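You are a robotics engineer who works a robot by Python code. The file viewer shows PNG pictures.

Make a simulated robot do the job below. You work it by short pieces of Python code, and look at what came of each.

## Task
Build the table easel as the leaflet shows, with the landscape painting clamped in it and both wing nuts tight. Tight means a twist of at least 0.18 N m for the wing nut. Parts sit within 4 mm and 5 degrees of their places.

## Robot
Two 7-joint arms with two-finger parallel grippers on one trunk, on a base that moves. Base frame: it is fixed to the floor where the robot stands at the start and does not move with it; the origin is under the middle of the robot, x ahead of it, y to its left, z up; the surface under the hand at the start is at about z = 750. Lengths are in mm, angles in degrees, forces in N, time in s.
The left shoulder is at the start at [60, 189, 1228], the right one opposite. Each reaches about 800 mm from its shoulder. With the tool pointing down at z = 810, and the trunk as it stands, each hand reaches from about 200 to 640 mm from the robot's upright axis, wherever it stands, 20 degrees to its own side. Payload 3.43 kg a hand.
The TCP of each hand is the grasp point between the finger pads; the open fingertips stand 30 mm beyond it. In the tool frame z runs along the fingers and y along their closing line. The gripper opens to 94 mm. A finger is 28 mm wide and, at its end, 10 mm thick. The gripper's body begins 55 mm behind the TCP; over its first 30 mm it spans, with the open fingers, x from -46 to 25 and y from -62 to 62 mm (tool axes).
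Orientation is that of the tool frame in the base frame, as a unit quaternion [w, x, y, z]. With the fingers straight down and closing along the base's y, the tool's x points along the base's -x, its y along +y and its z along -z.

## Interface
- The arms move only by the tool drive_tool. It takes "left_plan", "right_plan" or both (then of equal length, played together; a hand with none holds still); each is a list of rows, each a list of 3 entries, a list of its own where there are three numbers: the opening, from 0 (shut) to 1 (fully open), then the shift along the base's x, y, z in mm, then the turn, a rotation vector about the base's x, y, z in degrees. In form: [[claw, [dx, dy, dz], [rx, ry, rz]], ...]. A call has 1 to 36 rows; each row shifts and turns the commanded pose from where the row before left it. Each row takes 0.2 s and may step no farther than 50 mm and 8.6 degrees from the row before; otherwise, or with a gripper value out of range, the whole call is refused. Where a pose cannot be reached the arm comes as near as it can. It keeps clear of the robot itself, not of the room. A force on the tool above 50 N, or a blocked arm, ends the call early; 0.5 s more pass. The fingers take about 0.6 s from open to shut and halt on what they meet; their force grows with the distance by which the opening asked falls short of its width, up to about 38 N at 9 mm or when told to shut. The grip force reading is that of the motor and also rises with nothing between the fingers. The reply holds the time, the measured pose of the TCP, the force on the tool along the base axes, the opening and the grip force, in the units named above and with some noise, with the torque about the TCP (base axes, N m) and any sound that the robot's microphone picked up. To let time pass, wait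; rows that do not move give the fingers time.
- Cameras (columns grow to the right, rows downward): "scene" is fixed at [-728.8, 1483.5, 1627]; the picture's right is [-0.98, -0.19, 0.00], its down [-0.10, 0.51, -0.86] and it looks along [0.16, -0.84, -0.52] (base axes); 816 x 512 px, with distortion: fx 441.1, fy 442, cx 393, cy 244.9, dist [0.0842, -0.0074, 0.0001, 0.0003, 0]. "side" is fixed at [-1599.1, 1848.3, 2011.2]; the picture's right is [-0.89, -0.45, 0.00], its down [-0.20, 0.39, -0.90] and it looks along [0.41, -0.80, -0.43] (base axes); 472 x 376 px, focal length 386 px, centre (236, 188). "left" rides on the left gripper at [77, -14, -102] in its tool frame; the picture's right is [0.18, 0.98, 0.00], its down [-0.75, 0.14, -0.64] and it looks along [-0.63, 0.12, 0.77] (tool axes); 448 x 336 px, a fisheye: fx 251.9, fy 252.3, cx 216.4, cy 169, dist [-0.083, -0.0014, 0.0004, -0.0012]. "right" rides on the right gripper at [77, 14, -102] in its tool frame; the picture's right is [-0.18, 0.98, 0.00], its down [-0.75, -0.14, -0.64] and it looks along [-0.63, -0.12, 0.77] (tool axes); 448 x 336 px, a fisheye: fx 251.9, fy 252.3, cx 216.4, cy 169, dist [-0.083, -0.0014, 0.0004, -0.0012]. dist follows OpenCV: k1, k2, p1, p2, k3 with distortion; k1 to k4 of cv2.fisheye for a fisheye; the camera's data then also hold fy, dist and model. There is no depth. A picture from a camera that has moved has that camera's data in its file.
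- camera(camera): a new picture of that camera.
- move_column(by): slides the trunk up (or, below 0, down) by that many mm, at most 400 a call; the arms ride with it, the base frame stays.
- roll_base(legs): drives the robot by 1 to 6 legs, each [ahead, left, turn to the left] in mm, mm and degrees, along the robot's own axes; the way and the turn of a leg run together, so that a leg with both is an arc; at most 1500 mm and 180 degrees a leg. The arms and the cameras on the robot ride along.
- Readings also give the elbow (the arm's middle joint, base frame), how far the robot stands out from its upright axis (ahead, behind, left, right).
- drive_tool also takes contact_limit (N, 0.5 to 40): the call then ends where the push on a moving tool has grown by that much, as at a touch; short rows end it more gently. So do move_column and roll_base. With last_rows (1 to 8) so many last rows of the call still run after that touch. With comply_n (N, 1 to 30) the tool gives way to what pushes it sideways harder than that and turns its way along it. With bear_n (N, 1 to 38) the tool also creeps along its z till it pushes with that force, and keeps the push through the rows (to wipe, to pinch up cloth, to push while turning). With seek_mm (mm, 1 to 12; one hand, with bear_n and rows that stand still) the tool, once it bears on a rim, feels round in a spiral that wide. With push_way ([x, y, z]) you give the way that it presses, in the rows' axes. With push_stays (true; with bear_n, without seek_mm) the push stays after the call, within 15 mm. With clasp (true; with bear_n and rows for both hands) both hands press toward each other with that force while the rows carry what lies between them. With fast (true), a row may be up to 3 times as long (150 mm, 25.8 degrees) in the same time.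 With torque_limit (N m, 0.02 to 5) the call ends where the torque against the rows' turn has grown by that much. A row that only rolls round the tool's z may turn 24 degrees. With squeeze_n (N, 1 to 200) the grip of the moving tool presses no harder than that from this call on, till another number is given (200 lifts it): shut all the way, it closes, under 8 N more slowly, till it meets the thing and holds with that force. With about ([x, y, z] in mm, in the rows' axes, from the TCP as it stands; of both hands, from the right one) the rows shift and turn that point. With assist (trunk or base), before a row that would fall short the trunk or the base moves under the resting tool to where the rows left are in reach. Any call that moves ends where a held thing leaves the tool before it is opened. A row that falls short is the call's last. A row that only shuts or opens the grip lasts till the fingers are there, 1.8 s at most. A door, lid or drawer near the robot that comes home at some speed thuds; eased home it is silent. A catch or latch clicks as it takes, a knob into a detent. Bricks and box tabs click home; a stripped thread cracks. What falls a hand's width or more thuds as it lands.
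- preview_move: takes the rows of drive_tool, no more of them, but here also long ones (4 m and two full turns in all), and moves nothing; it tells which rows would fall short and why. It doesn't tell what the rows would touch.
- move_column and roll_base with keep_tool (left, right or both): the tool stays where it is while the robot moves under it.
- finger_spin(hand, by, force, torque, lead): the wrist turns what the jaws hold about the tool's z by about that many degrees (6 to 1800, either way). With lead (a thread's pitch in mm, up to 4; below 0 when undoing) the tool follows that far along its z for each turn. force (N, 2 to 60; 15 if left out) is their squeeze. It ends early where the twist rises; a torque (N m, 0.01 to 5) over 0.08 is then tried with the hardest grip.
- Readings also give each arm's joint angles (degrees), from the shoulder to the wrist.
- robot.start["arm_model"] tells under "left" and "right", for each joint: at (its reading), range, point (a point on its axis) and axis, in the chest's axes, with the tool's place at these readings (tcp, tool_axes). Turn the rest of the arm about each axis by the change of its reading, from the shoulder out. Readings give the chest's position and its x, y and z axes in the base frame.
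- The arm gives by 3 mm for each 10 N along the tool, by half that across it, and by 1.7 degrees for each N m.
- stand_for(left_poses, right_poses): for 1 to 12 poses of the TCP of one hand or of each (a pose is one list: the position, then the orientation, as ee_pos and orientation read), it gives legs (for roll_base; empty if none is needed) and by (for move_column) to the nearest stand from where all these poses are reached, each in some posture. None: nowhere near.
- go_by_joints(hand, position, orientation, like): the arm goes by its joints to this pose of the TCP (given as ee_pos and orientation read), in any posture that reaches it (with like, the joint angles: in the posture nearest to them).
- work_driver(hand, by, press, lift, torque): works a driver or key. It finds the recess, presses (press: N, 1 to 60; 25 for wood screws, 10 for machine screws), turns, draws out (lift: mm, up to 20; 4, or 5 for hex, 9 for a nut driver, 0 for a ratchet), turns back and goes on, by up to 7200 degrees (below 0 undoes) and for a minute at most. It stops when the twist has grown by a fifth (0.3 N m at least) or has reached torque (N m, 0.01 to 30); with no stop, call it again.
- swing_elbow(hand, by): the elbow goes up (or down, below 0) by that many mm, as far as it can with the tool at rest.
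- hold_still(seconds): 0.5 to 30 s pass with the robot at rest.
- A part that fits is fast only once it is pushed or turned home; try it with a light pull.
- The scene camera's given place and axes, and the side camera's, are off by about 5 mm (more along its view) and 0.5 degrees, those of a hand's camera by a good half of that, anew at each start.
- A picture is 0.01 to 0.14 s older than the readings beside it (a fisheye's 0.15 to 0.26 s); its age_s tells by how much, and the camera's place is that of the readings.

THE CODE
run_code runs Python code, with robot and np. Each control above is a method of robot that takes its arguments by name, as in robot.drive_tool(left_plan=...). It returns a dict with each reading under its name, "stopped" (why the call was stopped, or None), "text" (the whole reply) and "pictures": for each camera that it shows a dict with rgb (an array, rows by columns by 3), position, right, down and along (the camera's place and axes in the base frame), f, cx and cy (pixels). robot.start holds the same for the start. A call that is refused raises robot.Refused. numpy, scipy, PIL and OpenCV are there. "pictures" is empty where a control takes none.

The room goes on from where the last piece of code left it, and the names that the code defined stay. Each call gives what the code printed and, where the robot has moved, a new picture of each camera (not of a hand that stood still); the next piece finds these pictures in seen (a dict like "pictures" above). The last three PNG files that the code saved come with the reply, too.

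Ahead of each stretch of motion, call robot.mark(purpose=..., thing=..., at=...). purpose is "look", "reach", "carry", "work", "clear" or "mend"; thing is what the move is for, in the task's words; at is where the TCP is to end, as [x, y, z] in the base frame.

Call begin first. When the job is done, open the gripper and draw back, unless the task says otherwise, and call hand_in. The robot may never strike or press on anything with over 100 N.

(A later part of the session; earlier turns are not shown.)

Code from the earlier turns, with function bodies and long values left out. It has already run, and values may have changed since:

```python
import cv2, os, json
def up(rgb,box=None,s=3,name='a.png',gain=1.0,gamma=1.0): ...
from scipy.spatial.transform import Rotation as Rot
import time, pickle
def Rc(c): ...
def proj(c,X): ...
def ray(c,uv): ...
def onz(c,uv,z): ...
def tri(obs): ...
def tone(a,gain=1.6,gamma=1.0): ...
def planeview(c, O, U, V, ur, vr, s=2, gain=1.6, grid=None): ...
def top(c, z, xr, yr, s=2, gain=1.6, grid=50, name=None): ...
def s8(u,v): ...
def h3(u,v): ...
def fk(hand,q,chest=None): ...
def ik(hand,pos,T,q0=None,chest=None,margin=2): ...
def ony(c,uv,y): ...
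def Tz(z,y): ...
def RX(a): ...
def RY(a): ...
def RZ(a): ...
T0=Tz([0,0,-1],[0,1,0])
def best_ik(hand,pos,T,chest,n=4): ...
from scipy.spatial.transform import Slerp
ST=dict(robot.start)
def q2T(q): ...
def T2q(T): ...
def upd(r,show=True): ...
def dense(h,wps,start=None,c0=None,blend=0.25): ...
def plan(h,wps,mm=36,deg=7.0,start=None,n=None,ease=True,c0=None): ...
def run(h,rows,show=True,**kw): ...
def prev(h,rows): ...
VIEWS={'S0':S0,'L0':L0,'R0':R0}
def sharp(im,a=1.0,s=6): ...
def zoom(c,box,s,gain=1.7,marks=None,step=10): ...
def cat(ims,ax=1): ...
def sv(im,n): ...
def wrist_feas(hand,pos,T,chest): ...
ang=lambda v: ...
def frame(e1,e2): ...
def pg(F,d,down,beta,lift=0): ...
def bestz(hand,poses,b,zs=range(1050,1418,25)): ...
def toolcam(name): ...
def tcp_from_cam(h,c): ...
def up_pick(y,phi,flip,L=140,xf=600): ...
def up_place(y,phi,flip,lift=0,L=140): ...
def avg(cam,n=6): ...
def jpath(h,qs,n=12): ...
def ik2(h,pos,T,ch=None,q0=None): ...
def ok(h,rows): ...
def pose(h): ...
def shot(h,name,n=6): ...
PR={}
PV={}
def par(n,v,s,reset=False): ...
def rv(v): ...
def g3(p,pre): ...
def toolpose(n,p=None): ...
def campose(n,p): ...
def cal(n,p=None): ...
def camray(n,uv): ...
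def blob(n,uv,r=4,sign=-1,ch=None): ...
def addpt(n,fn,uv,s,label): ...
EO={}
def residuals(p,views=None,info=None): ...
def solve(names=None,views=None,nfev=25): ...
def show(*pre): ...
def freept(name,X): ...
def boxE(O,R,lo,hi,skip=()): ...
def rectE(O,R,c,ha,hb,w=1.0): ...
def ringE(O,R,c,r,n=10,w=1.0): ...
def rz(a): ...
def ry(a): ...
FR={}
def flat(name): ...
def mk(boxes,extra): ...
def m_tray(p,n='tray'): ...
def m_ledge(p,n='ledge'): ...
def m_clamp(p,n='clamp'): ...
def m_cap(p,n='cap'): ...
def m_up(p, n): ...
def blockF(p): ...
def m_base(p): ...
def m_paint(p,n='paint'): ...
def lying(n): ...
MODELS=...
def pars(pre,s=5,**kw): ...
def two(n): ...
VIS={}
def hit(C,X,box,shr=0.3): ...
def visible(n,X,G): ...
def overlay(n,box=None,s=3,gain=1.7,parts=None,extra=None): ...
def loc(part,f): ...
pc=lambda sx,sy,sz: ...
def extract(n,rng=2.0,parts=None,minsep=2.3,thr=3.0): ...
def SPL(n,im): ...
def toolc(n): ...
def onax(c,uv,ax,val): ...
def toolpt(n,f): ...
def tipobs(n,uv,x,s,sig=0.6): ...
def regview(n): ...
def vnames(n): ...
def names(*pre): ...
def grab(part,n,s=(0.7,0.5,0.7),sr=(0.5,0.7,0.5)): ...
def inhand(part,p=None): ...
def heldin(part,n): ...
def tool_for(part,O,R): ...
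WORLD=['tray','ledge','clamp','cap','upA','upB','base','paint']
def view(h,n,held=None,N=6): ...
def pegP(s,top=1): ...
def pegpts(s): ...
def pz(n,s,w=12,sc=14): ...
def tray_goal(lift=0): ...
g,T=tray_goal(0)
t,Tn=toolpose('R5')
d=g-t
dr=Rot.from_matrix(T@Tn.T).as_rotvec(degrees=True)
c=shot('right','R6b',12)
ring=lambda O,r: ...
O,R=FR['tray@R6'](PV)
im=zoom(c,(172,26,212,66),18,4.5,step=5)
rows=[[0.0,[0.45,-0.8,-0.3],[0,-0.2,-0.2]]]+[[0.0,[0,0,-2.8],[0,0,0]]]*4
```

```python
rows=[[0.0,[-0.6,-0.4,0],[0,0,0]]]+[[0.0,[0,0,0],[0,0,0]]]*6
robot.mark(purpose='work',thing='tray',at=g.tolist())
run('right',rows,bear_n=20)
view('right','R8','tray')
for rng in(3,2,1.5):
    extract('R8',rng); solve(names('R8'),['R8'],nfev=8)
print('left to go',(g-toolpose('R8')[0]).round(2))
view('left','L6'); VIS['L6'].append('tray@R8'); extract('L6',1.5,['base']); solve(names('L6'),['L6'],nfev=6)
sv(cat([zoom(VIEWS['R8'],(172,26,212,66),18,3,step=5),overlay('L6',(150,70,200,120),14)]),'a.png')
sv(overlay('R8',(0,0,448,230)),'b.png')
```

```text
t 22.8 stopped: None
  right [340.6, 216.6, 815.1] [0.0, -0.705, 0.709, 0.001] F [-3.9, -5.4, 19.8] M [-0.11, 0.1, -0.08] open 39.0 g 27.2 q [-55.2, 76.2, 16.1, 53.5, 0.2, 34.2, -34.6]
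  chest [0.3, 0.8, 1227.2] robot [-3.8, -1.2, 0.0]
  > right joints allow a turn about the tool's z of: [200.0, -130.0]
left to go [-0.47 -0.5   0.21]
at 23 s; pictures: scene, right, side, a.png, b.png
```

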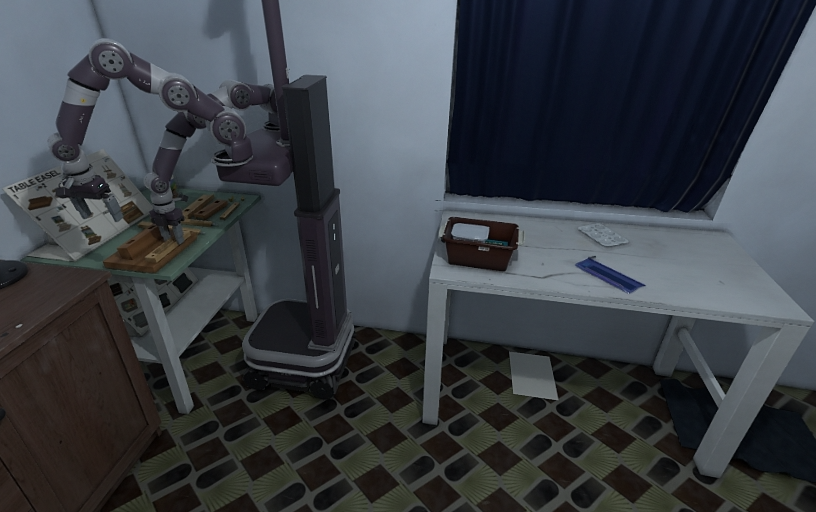

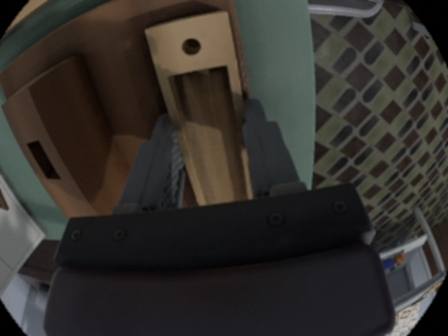

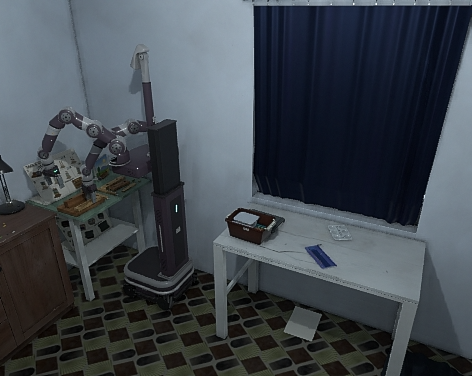

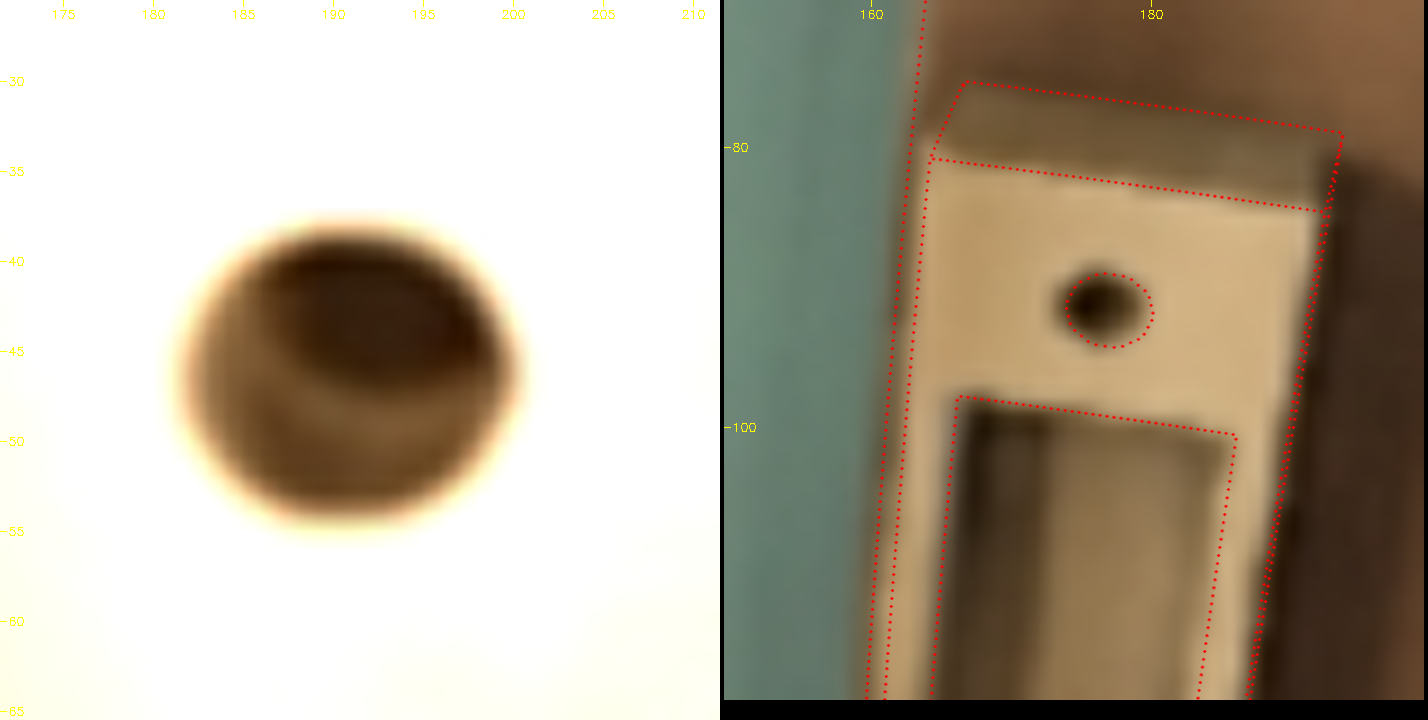

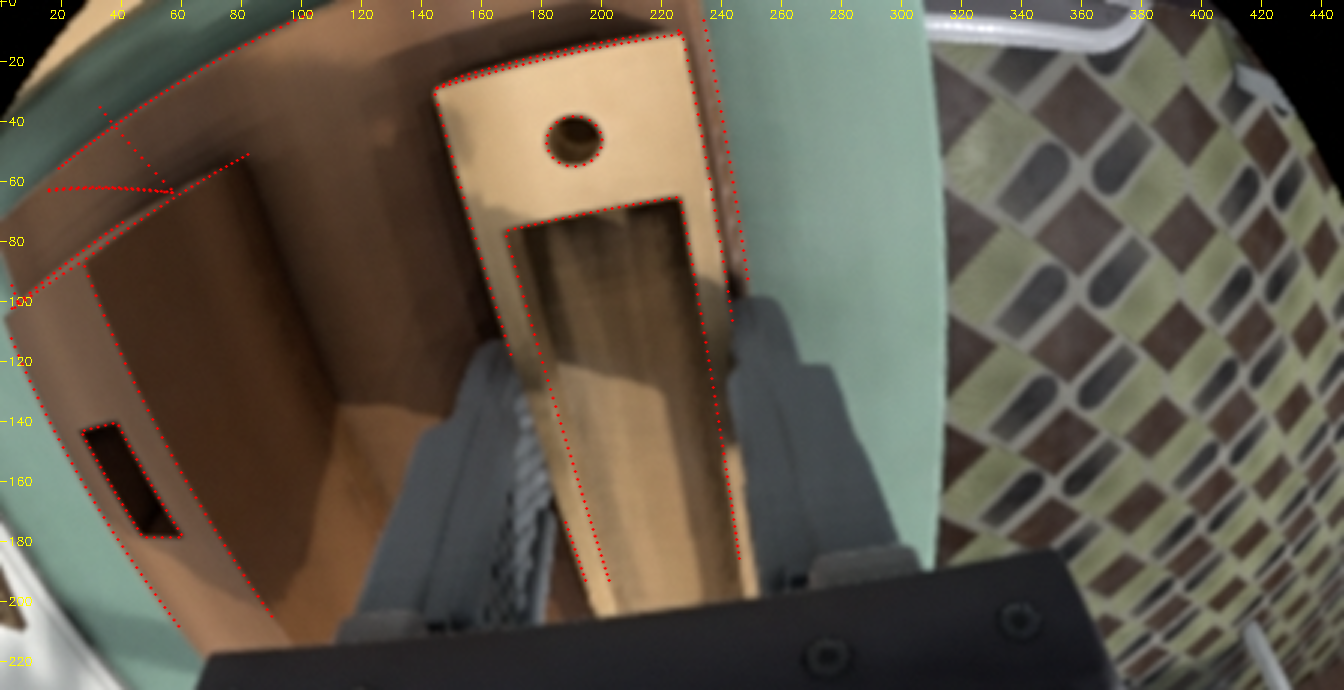

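```python
upd(robot.hold_still(seconds=0.5),['right'])
# tray now fixed on the base
pars('trayS',x=340.0,y=247.2,yaw=-0.3)
FR['trayS']=lambda p:(np.array([p['trayS.x'],p['trayS.y'],p['table.z']+p['base.H']]),rz(p['trayS.yaw'])); MODELS['trayS']=lambda p:m_tray(p,'trayS'); WORLD.append('trayS')
PHI=52
def up_grasp(n,L=132,clear=2.0):
    O,R=FR[n](PV); yaw=PV[n+'.yaw']; tilt=90-PHI; T=RZ(yaw)@RY(-tilt)@T0
    corner=T@[14,0,30.]; c=O+R@[0,0,L+2]; p=np.array([c[0]-corner[0],c[1]-corner[1],PV['table.z']+clear-corner[2]]); return p,T
def up_goal(s,lift=0,depth=40):
    O,R=blockF(PV); return O+R@[0,s*PV['base.s']/2,lift-depth],R@rz(180)
def carry_up(p,T,hold,s,lift=58):
    o,Rh=hold; O,R=up_goal(s,lift); Te=R@Rh.T; pe=O-Te@o
    w=[(p+[0,0,45],T)]
    Tend0=Te@rz(180)
    sl=Slerp([0,1],Rot.from_matrix([T,Tend0]))
    for f,fy,z in((0.15,0.03,0.55),(0.35,0.16,0.78),(0.55,0.38,0.97),(0.75,0.66,1.08),(0.92,0.91,1.08)):
        q=p+(pe-p)*[f,fy,z]; w.append((q,sl(f).as_matrix()@rz(-180*f)))
    return w+[(pe,Te)]
pB,TB=up_grasp('upB'); O,R=FR['upB'](PV); hold=(TB.T@(O-pB),TB.T@R); print(pB,hold[0])
wc=carry_up(pB,TB,hold,1)
for p,T in wc: print(p.round(),'foot',(p+T@hold[0]).round(),'stud',(p+T@(hold[0]+hold[1]@[0,0,300.])).round(),int(wrist_feas('right',p,T,ST['chest position'])))
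t8,T8=pose('right')
wa=[(t8+[0,0,40],T8,0.58),([365,160,885],RY(-12)@RZ(62)@T0,0.5),(pB+[-22,8,75],RZ(8)@RY(4)@TB,0.4),(pB+[-12,0,42],TB,0.38)]
def longrows(h,wps,start=None):
    p,T=start or pose(h); rows=[]
    for w in wps:
        rows.append([0.5,(np.array(w[0])-p).tolist(),Rot.from_matrix(w[1]@T.T).as_rotvec(degrees=True).tolist()]); p,T=np.array(w[0],float),w[1]
    return rows
Oe,Re=up_goal(1); Te=Re@hold[1].T
ok('right',longrows('right',wa+[(pB,TB)]+wc+[(Oe-Te@hold[0],Te)]))
```

```text
t 23.3 stopped: None
  right [340.6, 216.6, 815.1] [0.0, -0.705, 0.709, 0.001] F [-2.9, -4.1, 19.6] M [-0.1, 0.05, -0.02] open 39.0 g 27.3 q [-55.2, 76.1, 16.1, 53.5, 0.2, 34.2, -34.6]
  chest [0.4, 0.8, 1227.1] robot [-3.8, -1.2, 0.0]
[452.29817367  78.98608056 783.58367445] [-9.55182645e+01  1.96248258e-15  1.07475093e+02]
[452.  79. 829.] foot [593.  70. 803.] stud [294.  89. 803.] 26
[450.  86. 895.] foot [586. 122. 864.] stud [301.  30. 877.] 26
[448. 115. 942.] foot [553. 195. 886.] stud [344.  -7. 961.] 24
[445. 163. 981.] foot [506. 256. 889.] stud [ 408.   25. 1054.] 22
[ 443.  226. 1003.] foot [463. 293. 878.] stud [ 466.  126. 1127.] 18
[ 441.  281. 1003.] foot [443. 305. 861.] stud [ 491.  246. 1151.] 11
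[440. 301. 987.] foot [440. 301. 843.] stud [ 493.  301. 1138.] 9
preview 13 rows: every row is in reach
at 23 s; pictures: scene, side
```

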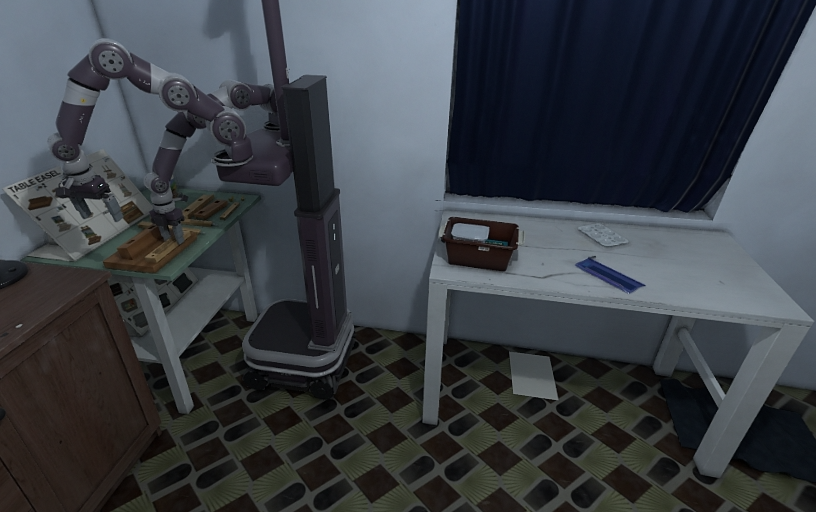

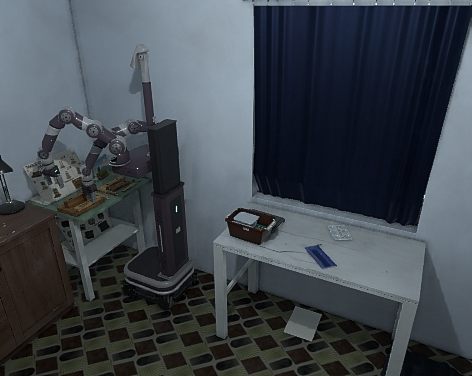

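```python
robot.mark(purpose='clear',thing='tray',at=(t8+[0,0,40]).tolist())
rows=[[0.0,[-0.3,-0.4,2.5],[0,0,0]],[0.58,[0,0,1.5],[0,0,0]],[0.58,[0,0,3],[0,0,0]],[0.58,[0,0,15],[0,0,0]],[0.58,[0,0,20],[0,0,0]]]
run('right',rows,squeeze_n=200)
pre=pB+[-12,0,42]
rows=plan('right',[([365,160,885],RY(-12)@RZ(62)@T0,0.5),(pB+[-22,8,78],RZ(8)@RY(4)@TB,0.42),(pre,TB,0.40)])
if ok('right',rows):
    robot.mark(purpose='reach',thing='upright',at=pB.tolist())
    run('right',rows)
    view('right','R9'); sv(overlay('R9',(0,0,448,230)),'a.png')
    view('left','L7'); sv(overlay('L7',(130,45,300,220),6),'b.png')
```

```text
t 24.7 stopped: None
  right [339.2, 215.5, 849.9] [0.0, -0.705, 0.709, 0.001] F [0.5, 0.3, 0.8] M [0.01, -0.01, 0.01] open 54.2 g 0.1 q [-55.2, 68.9, 17.7, 59.1, 0.2, 34.2, -34.6]
  chest [1.1, 3.6, 1226.0] robot [-3.8, -1.2, 0.0]
  > right joints allow a turn about the tool's z of: [200.0, -130.0]
preview 16 rows: every row is in reach
t 28.4 stopped: None
  right [440.4, 79.3, 827.9] [0.326, 0.032, 0.945, -0.013] F [-0.6, 0.2, 0.8] M [0.03, 0.03, -0.01] open 38.1 g 0.1 q [-47.4, 45.8, 85.7, 18.5, -82.9, 29.1, 126.4]
  chest [1.2, 3.3, 1226.2] robot [-3.8, -1.2, 0.0]
  > right joints allow a turn about the tool's z of: [50.0, -340.0]
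at 28 s; pictures: scene, right, side, a.png, b.png
```

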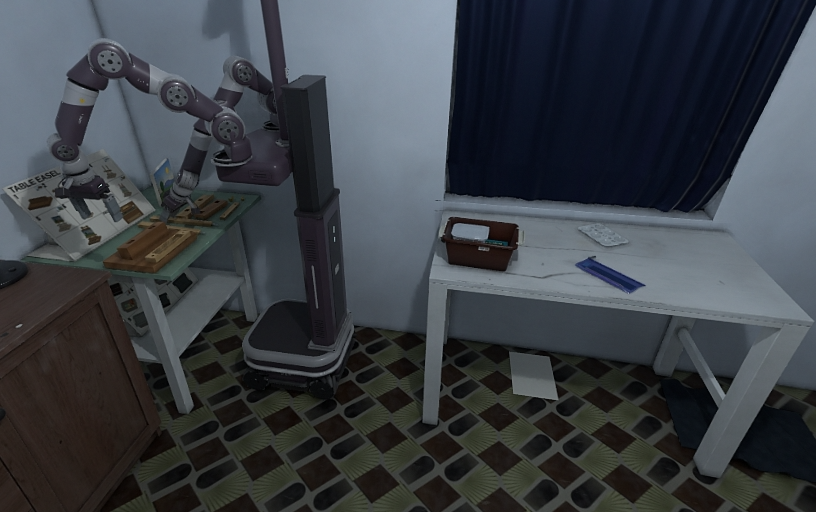

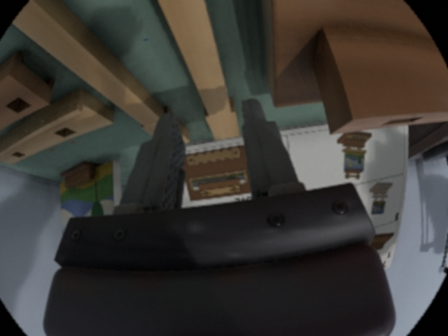

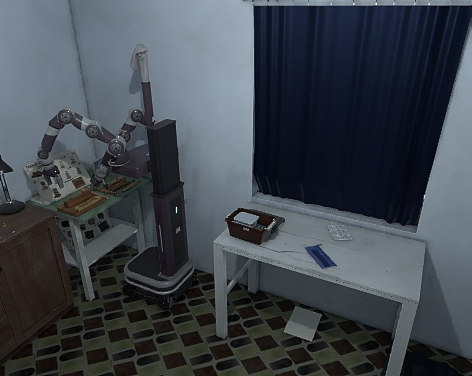

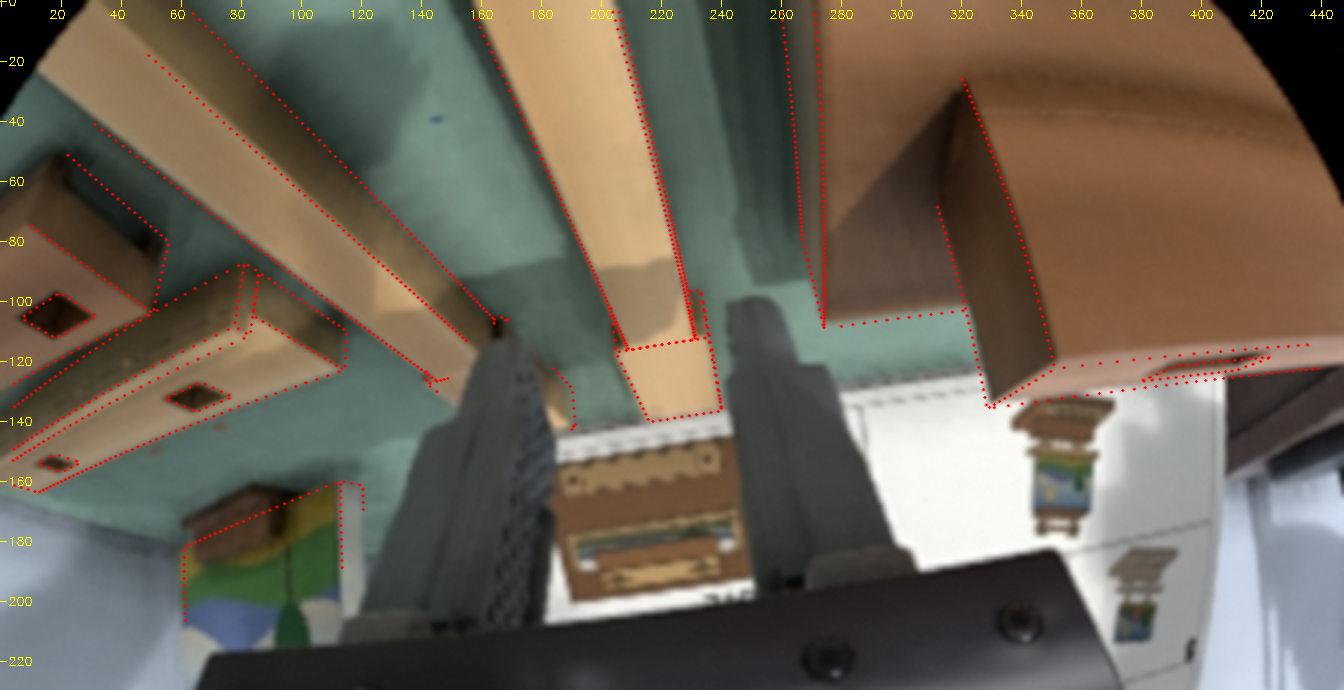

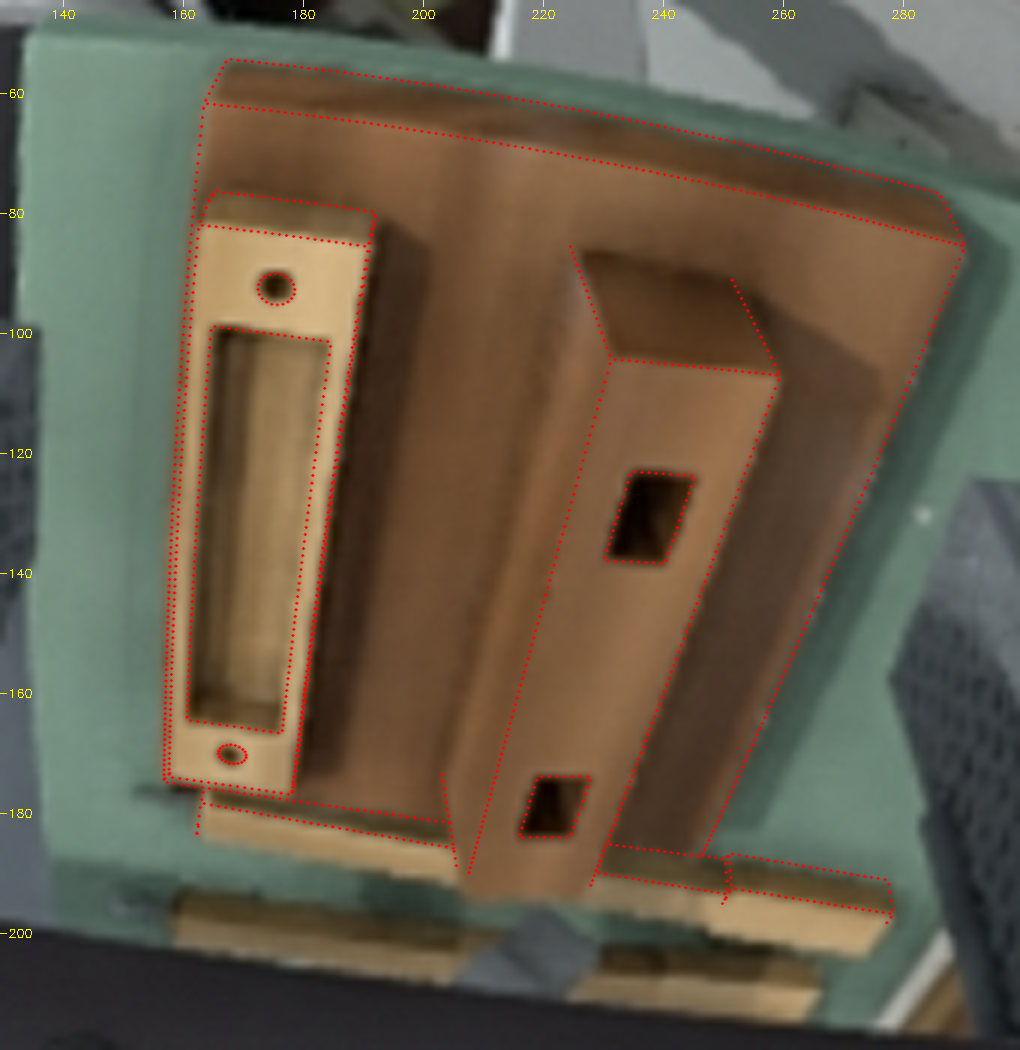

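```python
_vis=visible
def visible(n,X,G):
    v,uv=_vis(n,X,G); c=cal(n); d=X-c['position']; return v&(d@c['along']/np.linalg.norm(d,axis=1)>0.45),uv
def fitview(n,extra=(),rngs=(2.5,1.5),views=None,parts=None):
    for rng in rngs:
        extract(n,rng,parts); solve(names(n,*extra),views or [n],nfev=8)
def drop(n):
    for k in [k for k in EO if k[0]==n]: del EO[k]
    for k in vnames(n): FROZEN.add(k)
FROZEN=set()
for n in('R3','R6','R7','R8','L4','L5','L6'): drop(n)
fitview('R9'); fitview('L7',('trayS',))
t0=time.time(); print(solve([k for k in PV if k not in FROZEN],nfev=4),time.time()-t0)
show('right','left','R9','table','up','upA','upB','base','trayS')
pB,TB=up_grasp('upB'); print(pB,toolpose('R9')[0])
rows=plan('right',[(pB+[-3,0,14],TB,0.40),(pB,TB,0.40)],start=toolpose('R9'),mm=20)
if ok('right',rows):
    robot.mark(purpose='reach',thing='upright',at=pB.tolist())
    run('right',rows)
    view('right','R10'); fitview('R10'); t,T=toolpose('R10'); print('err',(t-pB).round(2),Rot.from_matrix(T@TB.T).as_rotvec(degrees=True).round(2))
    sv(overlay('R10',(0,0,448,230)),'a.png')
```

```text
339.20475035543427 11.977781295776367
right tx=-2.22(0.3) rx=-0.37(0.1) ty=1.76(0.3) ry=0.04(0.1) tz=-0.97(0.4) rz=-0.21(0.1)
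left tx=1.57(0.4) rx=-0.31(0.1) ty=1.65(0.4) ry=0.11(0.1) tz=-1.65(0.6) rz=-0.00(0.1)
R9 tx=0.16(0.4) rx=0.20(0.1) ty=-0.22(0.3) ry=0.07(0.1) tz=-0.14(0.3) rz=0.16(0.1)
table z=748.69(0.5)
up t=16.39(0.4) fw=28.14(0.2) sw=20.50(0.2) fl=70.20(0.6) L=269.03(0.8)
upA x=586.31(0.7) y=13.41(0.4) yaw=-0.03(0.1)
upB x=594.32(0.6) y=69.80(0.3) yaw=-3.77(0.1)
base x=436.94(0.3) y=246.42(0.3) yaw=-0.42(0.1) zs=824.45(0.4) lean=9.52(0.2) pegs=169.75(0.3) f=121.27(0.2) b=67.38(0.3) L=249.39(0.3) H=29.42(0.4) bw=39.94(0.2) bl=200.08(0.3) hx=15.73(0.2) hy=28.09(0.2) s=110.03(0.2)
trayS x=339.85(0.4) y=247.08(0.5) yaw=-0.52(0.2)
[453.18568421  79.09846534 782.94484613] [441.50760039  79.09604231 826.29912295]
preview 4 rows: every row is in reach
t 29.5 stopped: None
  right [452.6, 79.5, 783.8] [0.327, 0.029, 0.944, -0.01] F [-0.8, -0.3, -0.1] M [-0.03, -0.01, -0.01] open 38.1 g 0.0 q [-46.0, 59.8, 76.4, 15.3, -87.2, 28.2, 129.7]
  chest [1.7, 1.4, 1225.9] robot [-3.8, -1.2, 0.0]
  > right joints allow a turn about the tool's z of: [10.0, -340.0]
err [-0.63 -0.89  0.94] [ 0.04 -0.29  0.19]
at 29 s; pictures: scene, right, side, a.png
```

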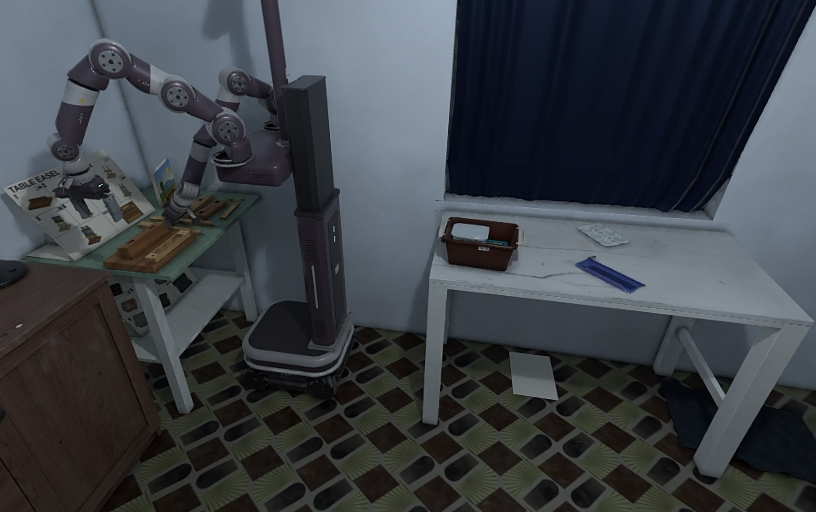

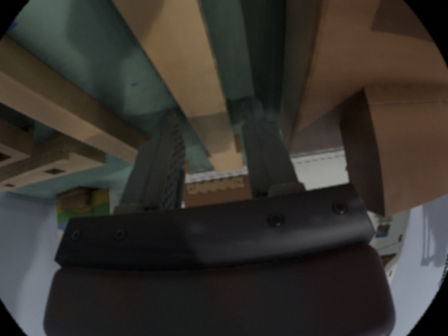

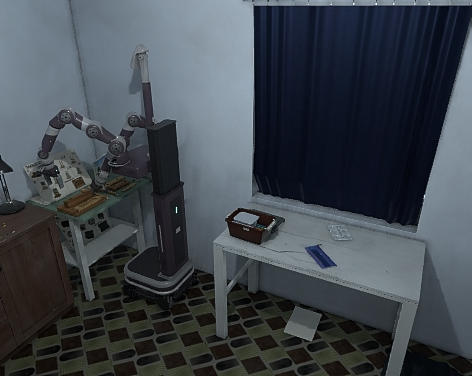

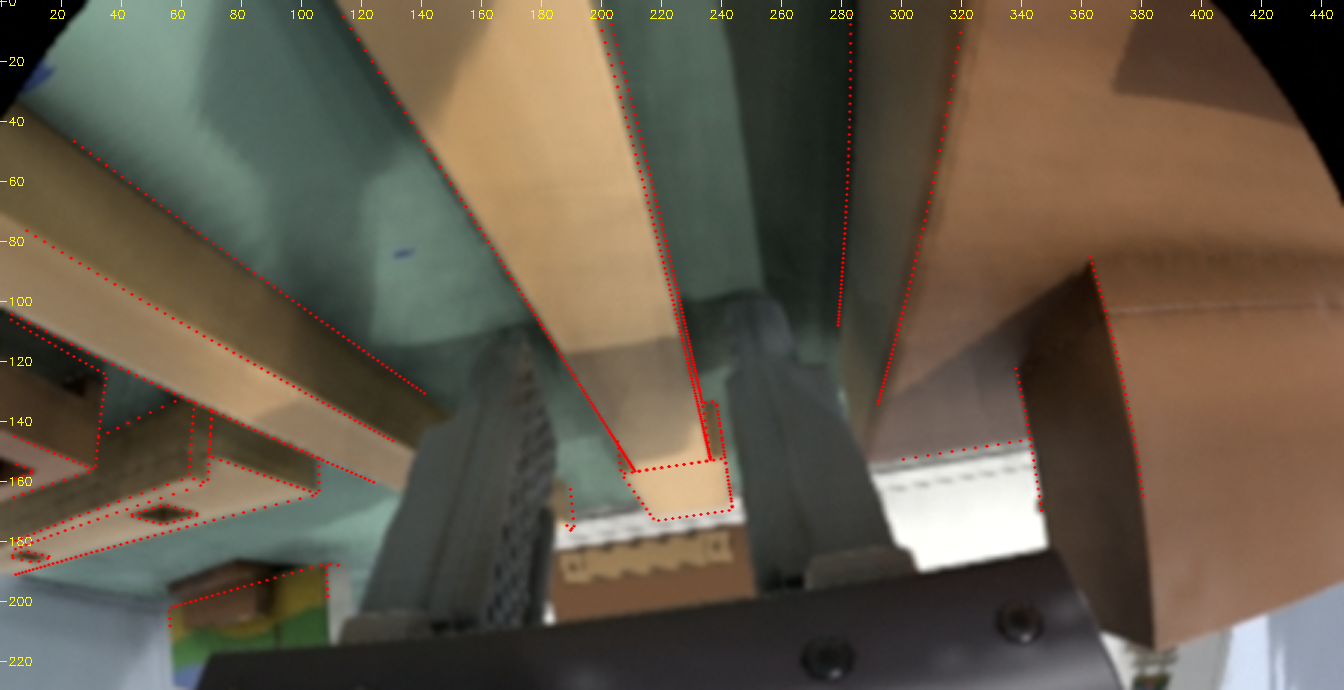

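```python
solve(names('R10','upB','up'),['R9','R10','L0','R0','L2','S0','R4'],nfev=5); show('up','upB','R10')
robot.mark(purpose='reach',thing='upright',at=pB.tolist())
run('right',[[0.36,[0,0.9,-0.6],[0,0,0]],[0.0,[0,0,0],[0,0,0]]])
view('right','R11'); fitview('R11',parts=['base','upA','ledge','clamp']); t,T=toolpose('R11'); print('err',(t-pB).round(2),Rot.from_matrix(T@TB.T).as_rotvec(degrees=True).round(2))
grab('upB','R11',s=(0.5,0.7,0.5),sr=(0.6,0.3,0.6)); WORLD.remove('upB'); VIS['R11']=WORLD+[heldin('upB','R11')]
fitview('R11',('upBH',)); show('upBH'); print(inhand('upB'))
sv(overlay('R11',(0,0,448,230)),'a.png')
```

```text
up t=16.19(0.1) fw=28.10(0.2) sw=20.28(0.1) fl=70.08(0.3) L=269.36(0.8)
upB x=594.44(0.4) y=69.78(0.1) yaw=-3.72(0.0)
R10 tx=-1.10(0.1) rx=0.17(0.0) ty=0.15(0.1) ry=-0.22(0.1) tz=0.32(0.1) rz=0.23(0.0)
t 30.1 stopped: None
  right [453.3, 80.5, 783.9] [0.327, 0.03, 0.944, -0.012] F [-0.3, 0.3, 3.0] M [0.0, 0.19, 0.04] open 19.0 g 38.2 q [-46.0, 60.1, 75.8, 15.4, -86.9, 28.2, 129.3]
  chest [1.3, 1.4, 1226.0] robot [-3.8, -1.2, 0.0]
  > right joints allow a turn about the tool's z of: [10.0, -340.0]
err [-0.01  0.37 -0.53] [-0.12 -0.25  0.27]
in hand [-95.3   -1.01 107.81]
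upBH tx=0.15(0.4) rx=-0.16(0.4) ty=0.61(0.1) ry=-0.43(0.1) tz=0.13(0.4) rz=-0.22(0.4)
(array([-95.77071479,   0.20296965, 107.22807674]), array([[-6.13363349e-01, -3.96688278e-04,  7.89800763e-01],
       [-1.72242187e-03,  9.99998168e-01, -8.35378903e-04],
       [-7.89798984e-01, -1.87276091e-03, -6.13362908e-01]]))
at 30 s; pictures: scene, right, side, a.png
```

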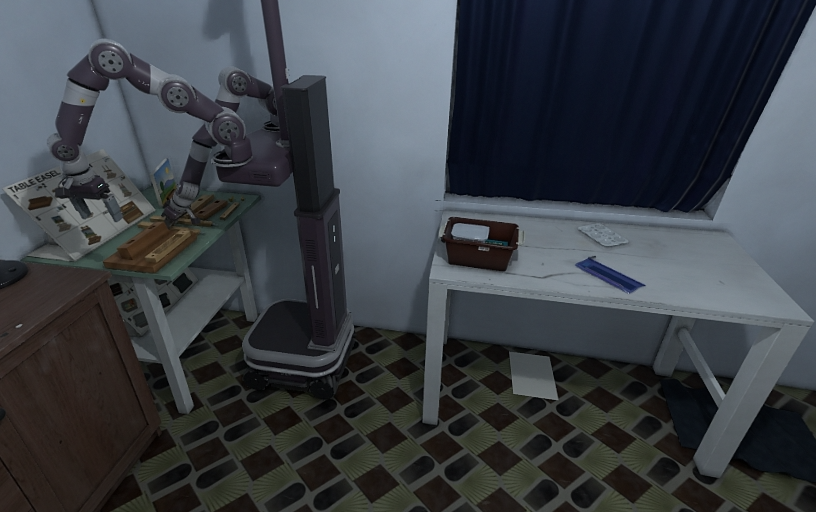

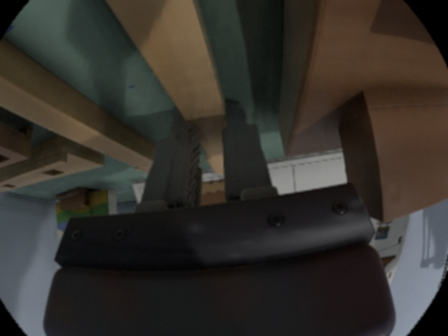

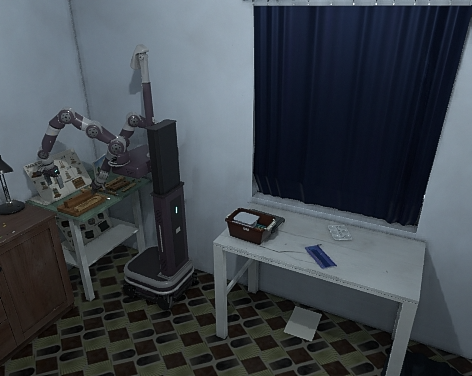

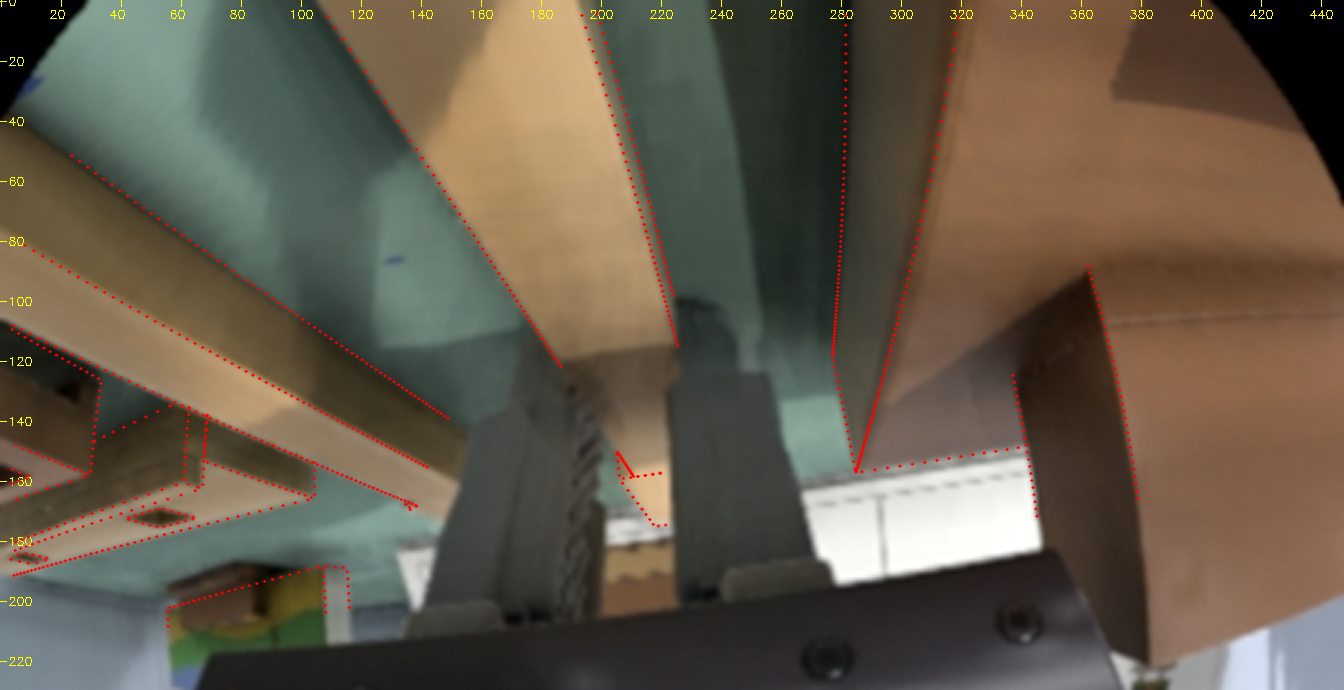

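```python
PR['base.lean']=(10,0.15); PV['base.lean']=9.9
t,T=toolpose('R11'); wc=carry_up(t,T,inhand('upB'),1,lift=55)
rows=plan('right',wc,start=(t,T),deg=7.5); print(len(rows))
if len(rows)<=36 and ok('right',rows):
    robot.mark(purpose='carry',thing='upright',at=wc[-1][0].tolist())
    run('right',rows)
    view('right','R12','upB'); view('left','L8'); VIS['L8'].append('upB@R12')
    sv(overlay('R12',(0,0,448,230)),'a.png'); sv(overlay('L8',(150,70,300,215),6),'b.png')
```

```text
27
preview 27 rows: every row is in reach
t 36.1 stopped: None
  right [438.6, 302.7, 981.7] [0.0, 0.933, -0.007, 0.36] F [-0.4, 0.0, -1.2] M [0.01, 0.0, 0.0] open 19.0 g 38.1 q [-64.0, 70.4, 8.5, 49.8, -57.0, 46.5, -75.7]
  chest [2.8, 3.4, 1226.4] robot [-3.8, -1.2, 0.0]
  > right joints allow a turn about the tool's z of: [260.0, -90.0]
at 36 s; pictures: scene, right, side, a.png, b.png
```

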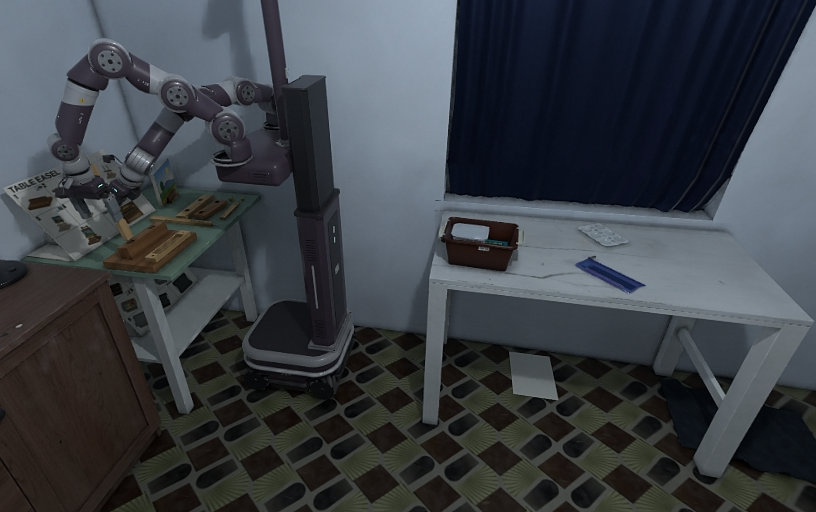

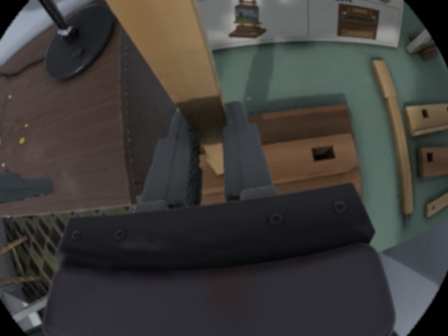

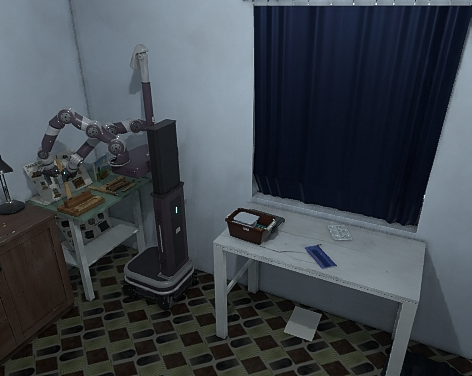

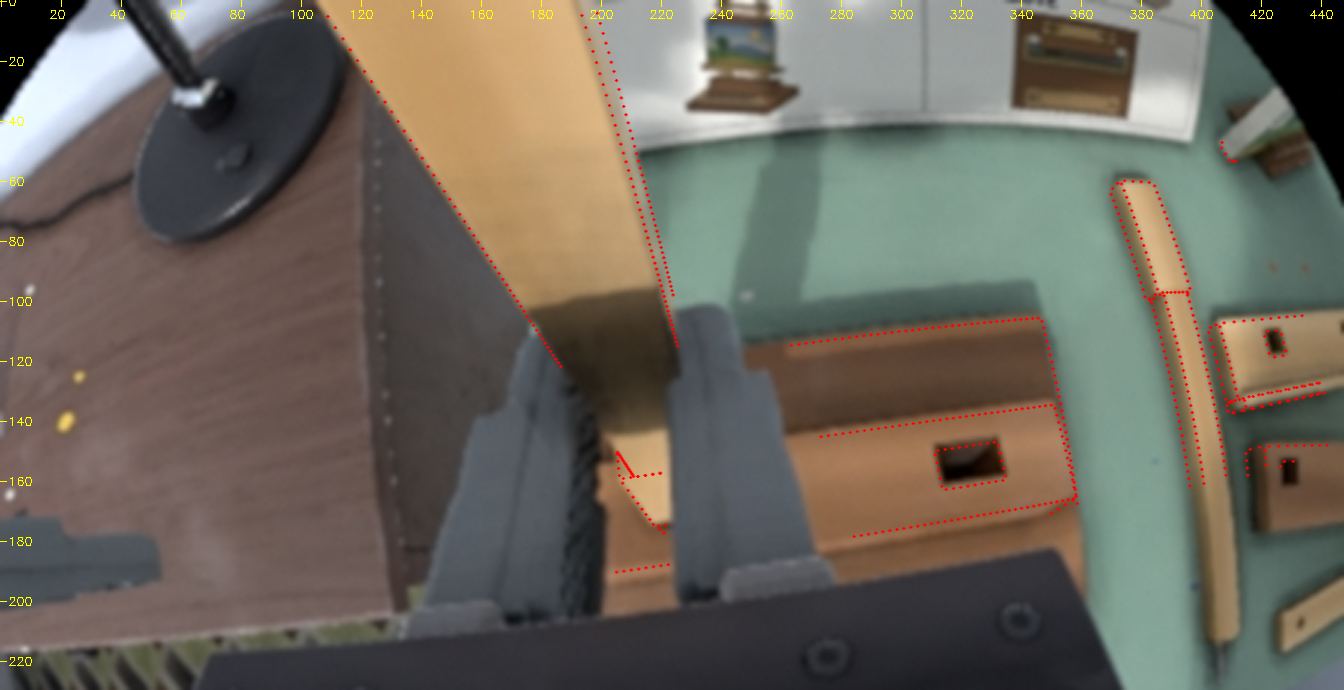

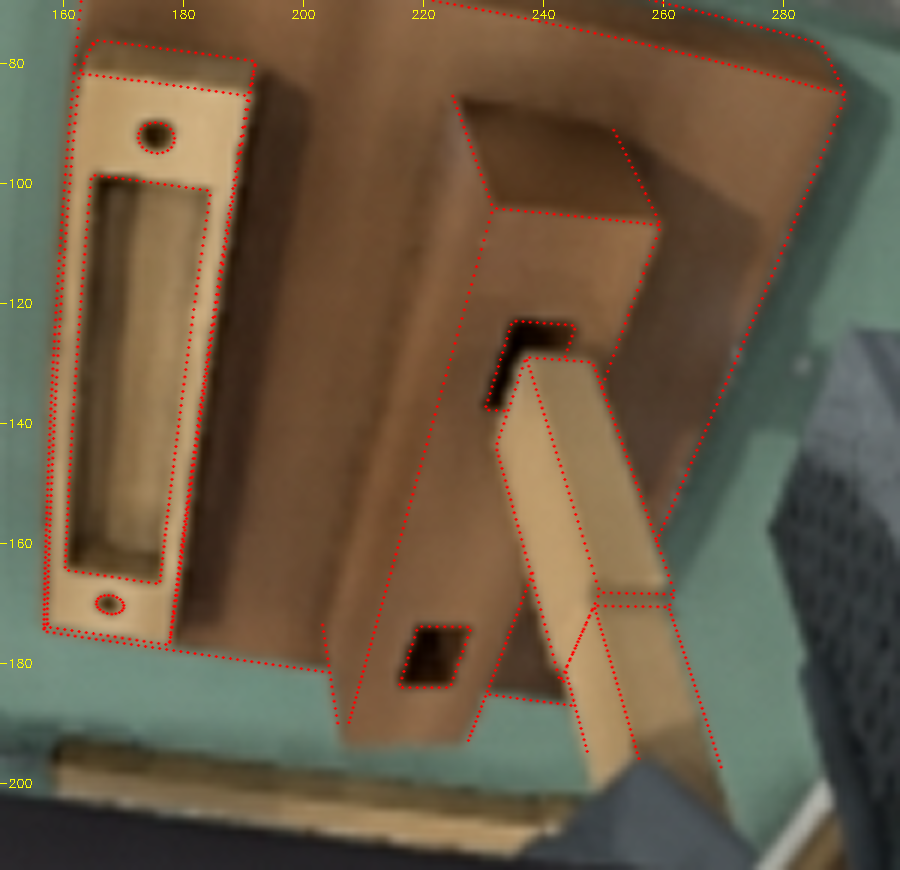

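```python
drop('R11')
def rel(key,O,R):
    o,r=FR[key](PV); return (R.T@(o-O)).round(2),Rot.from_matrix(R.T@r).as_rotvec(degrees=True).round(2)
for rng in(2,1.5):
    extract('R12',rng); extract('L8',rng); solve(names('R12','L8','upBH'),['R12','L8'],nfev=8)
show('R12','L8','upBH')
print('foot in socket frame',rel('upB@R12',*blockF(PV))[0]-[0,PV['base.s']/2,0],rel('upB@R12',*up_goal(1)))
print(solve([k for k in PV if k not in FROZEN],nfev=4)); show('right','left','R12','L8','upBH','base','up','table')
print('foot in socket frame',rel('upB@R12',*blockF(PV))[0]-[0,PV['base.s']/2,0],rel('upB@R12',*up_goal(1)))
sv(cat([overlay('L8',(220,112,270,165),14),overlay('R12',(190,140,240,195),13)]),'a.png')
```

```text
R12 tx=-1.68(0.3) rx=0.02(0.1) ty=0.31(0.3) ry=0.02(0.1) tz=0.22(0.4) rz=0.00(0.0)
L8 tx=-0.21(0.3) rx=0.00(0.1) ty=-0.50(0.3) ry=0.08(0.1) tz=0.16(0.4) rz=0.06(0.1)
upBH tx=0.20(0.3) rx=-0.65(0.3) ty=0.23(0.1) ry=-0.30(0.1) tz=0.42(0.3) rz=0.21(0.2)
foot in socket frame [-0.77        0.84402007 13.15      ] (array([ 0.77, -0.84, 53.15]), array([-0.24,  0.1 , -1.07]))
449.07731644713584
right tx=-2.10(0.3) rx=-0.41(0.1) ty=1.62(0.2) ry=0.02(0.1) tz=-1.33(0.4) rz=-0.20(0.1)
left tx=1.43(0.4) rx=-0.29(0.1) ty=1.88(0.4) ry=0.11(0.1) tz=-1.65(0.5) rz=-0.03(0.1)
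R12 tx=-1.02(0.3) rx=0.06(0.1) ty=0.23(0.4) ry=0.00(0.1) tz=0.22(0.5) rz=-0.03(0.1)
L8 tx=-0.01(0.4) rx=-0.02(0.1) ty=-0.40(0.4) ry=0.06(0.1) tz=0.12(0.4) rz=0.08(0.1)
upBH tx=0.21(0.3) rx=-0.71(0.3) ty=0.16(0.2) ry=-0.31(0.1) tz=0.09(0.4) rz=0.22(0.3)
base x=437.36(0.2) y=246.48(0.2) yaw=-0.40(0.1) zs=824.61(0.3) lean=9.80(0.1) pegs=169.93(0.2) f=121.19(0.2) b=67.35(0.2) L=249.18(0.3) H=29.37(0.3) bw=39.94(0.2) bl=200.12(0.3) hx=15.76(0.1) hy=28.05(0.2) s=110.11(0.2)
up t=16.02(0.2) fw=28.19(0.2) sw=20.25(0.1) fl=69.36(0.4) L=268.50(0.8)
table z=748.91(0.4)
foot in socket frame [-0.71        0.78631256 13.25      ] (array([ 0.71, -0.79, 53.25]), array([-0.26,  0.  , -1.17]))
at 36 s; pictures: a.png
```

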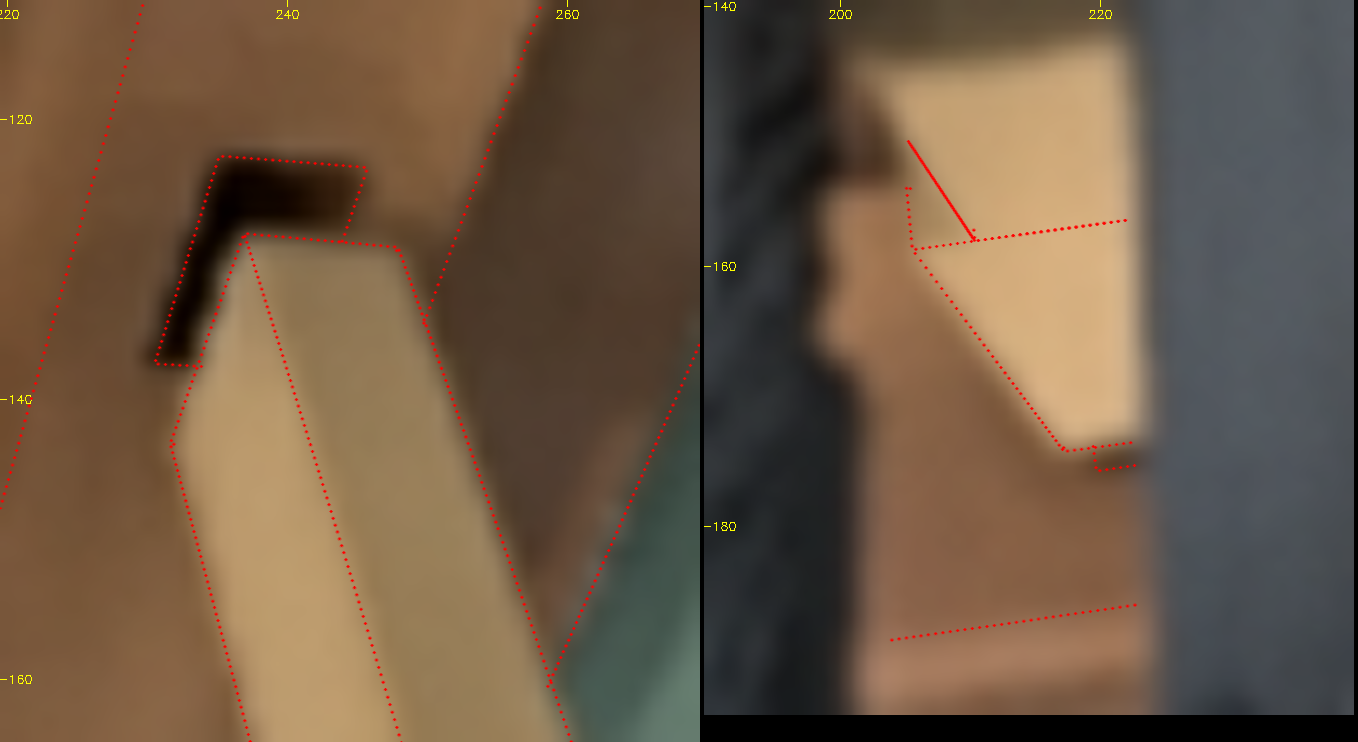

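```python
def insert_rows(n,part,O,R,first,steps,step,claw=0.0,twist=1.0):
    # first row: onto the axis of (O,R) at height 'first'; then steps along -z of R
    t,T=toolpose(n); o,Rh=inhand(part); Rn=T@Rh
    d=Rot.from_matrix(R.T@Rn).as_rotvec(); d[2]*=(1-twist); Rg=R@Rot.from_rotvec(d*[0,0,1]).as_matrix()
    g,Tg_=tool_for(part,O+R[:,2]*first,Rg)
    return [[claw,(g-t).tolist(),Rot.from_matrix(Tg_@T.T).as_rotvec(degrees=True).tolist()]]+[[claw,(-R[:,2]*step).tolist(),[0,0,0]]]*steps
O,R=up_goal(1); rows=insert_rows('R12','upB',O,R,48,12,4.2,twist=0.6); print(np.round(rows[0][1],2),np.round(rows[0][2],2))
robot.mark(purpose='carry',thing='upright',at=tool_for('upB',O,R)[0].tolist())
run('right',rows,contact_limit=7)
def check_up(part,s,nr,nl):
    view('right',nr,part); view('left',nl); VIS[nl].append(part+'@'+nr)
    for rng in(2.5,1.5):
        extract(nr,rng); extract(nl,rng); solve(names(nr,nl),[nr,nl],nfev=8)
    print('foot vs seat',rel(part+'@'+nr,*up_goal(s)))
    sv(cat([overlay(nl,(190,100,290,205),7),overlay(nr,(170,110,270,215),7)]),'a.png')
check_up('upB',1,'R13','L9')
```

```text
[-0.18 -0.45 -5.3 ] [-0.14  0.    0.73]
t 37.8 stopped: stopped in row 6 (right hand): the force on the tool changed by as much as was asked; the commanded pose now lies on the row's line, as far along as the tool got
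  right [436.6, 301.7, 967.9] [0.001, 0.933, 0.0, 0.359] F [0.2, -0.3, -0.5] M [-0.03, 0.0, 0.01] open 19.0 g 38.4 q [-64.0, 71.9, 8.8, 49.0, -57.7, 45.6, -75.3]
  chest [2.8, 3.5, 1226.3] robot [-3.8, -1.2, 0.0]
  > right joints allow a turn about the tool's z of: [260.0, -90.0]
  > stopped in row 6 (right hand): the force on the tool changed by as much as was asked; the commanded pose now lies on the row's line, as far along as the tool got
foot vs seat (array([ 0.14, -0.39, 39.16]), array([ 0.03, -0.12, -0.5 ]))
at 38 s; pictures: scene, right, side, a.png
```

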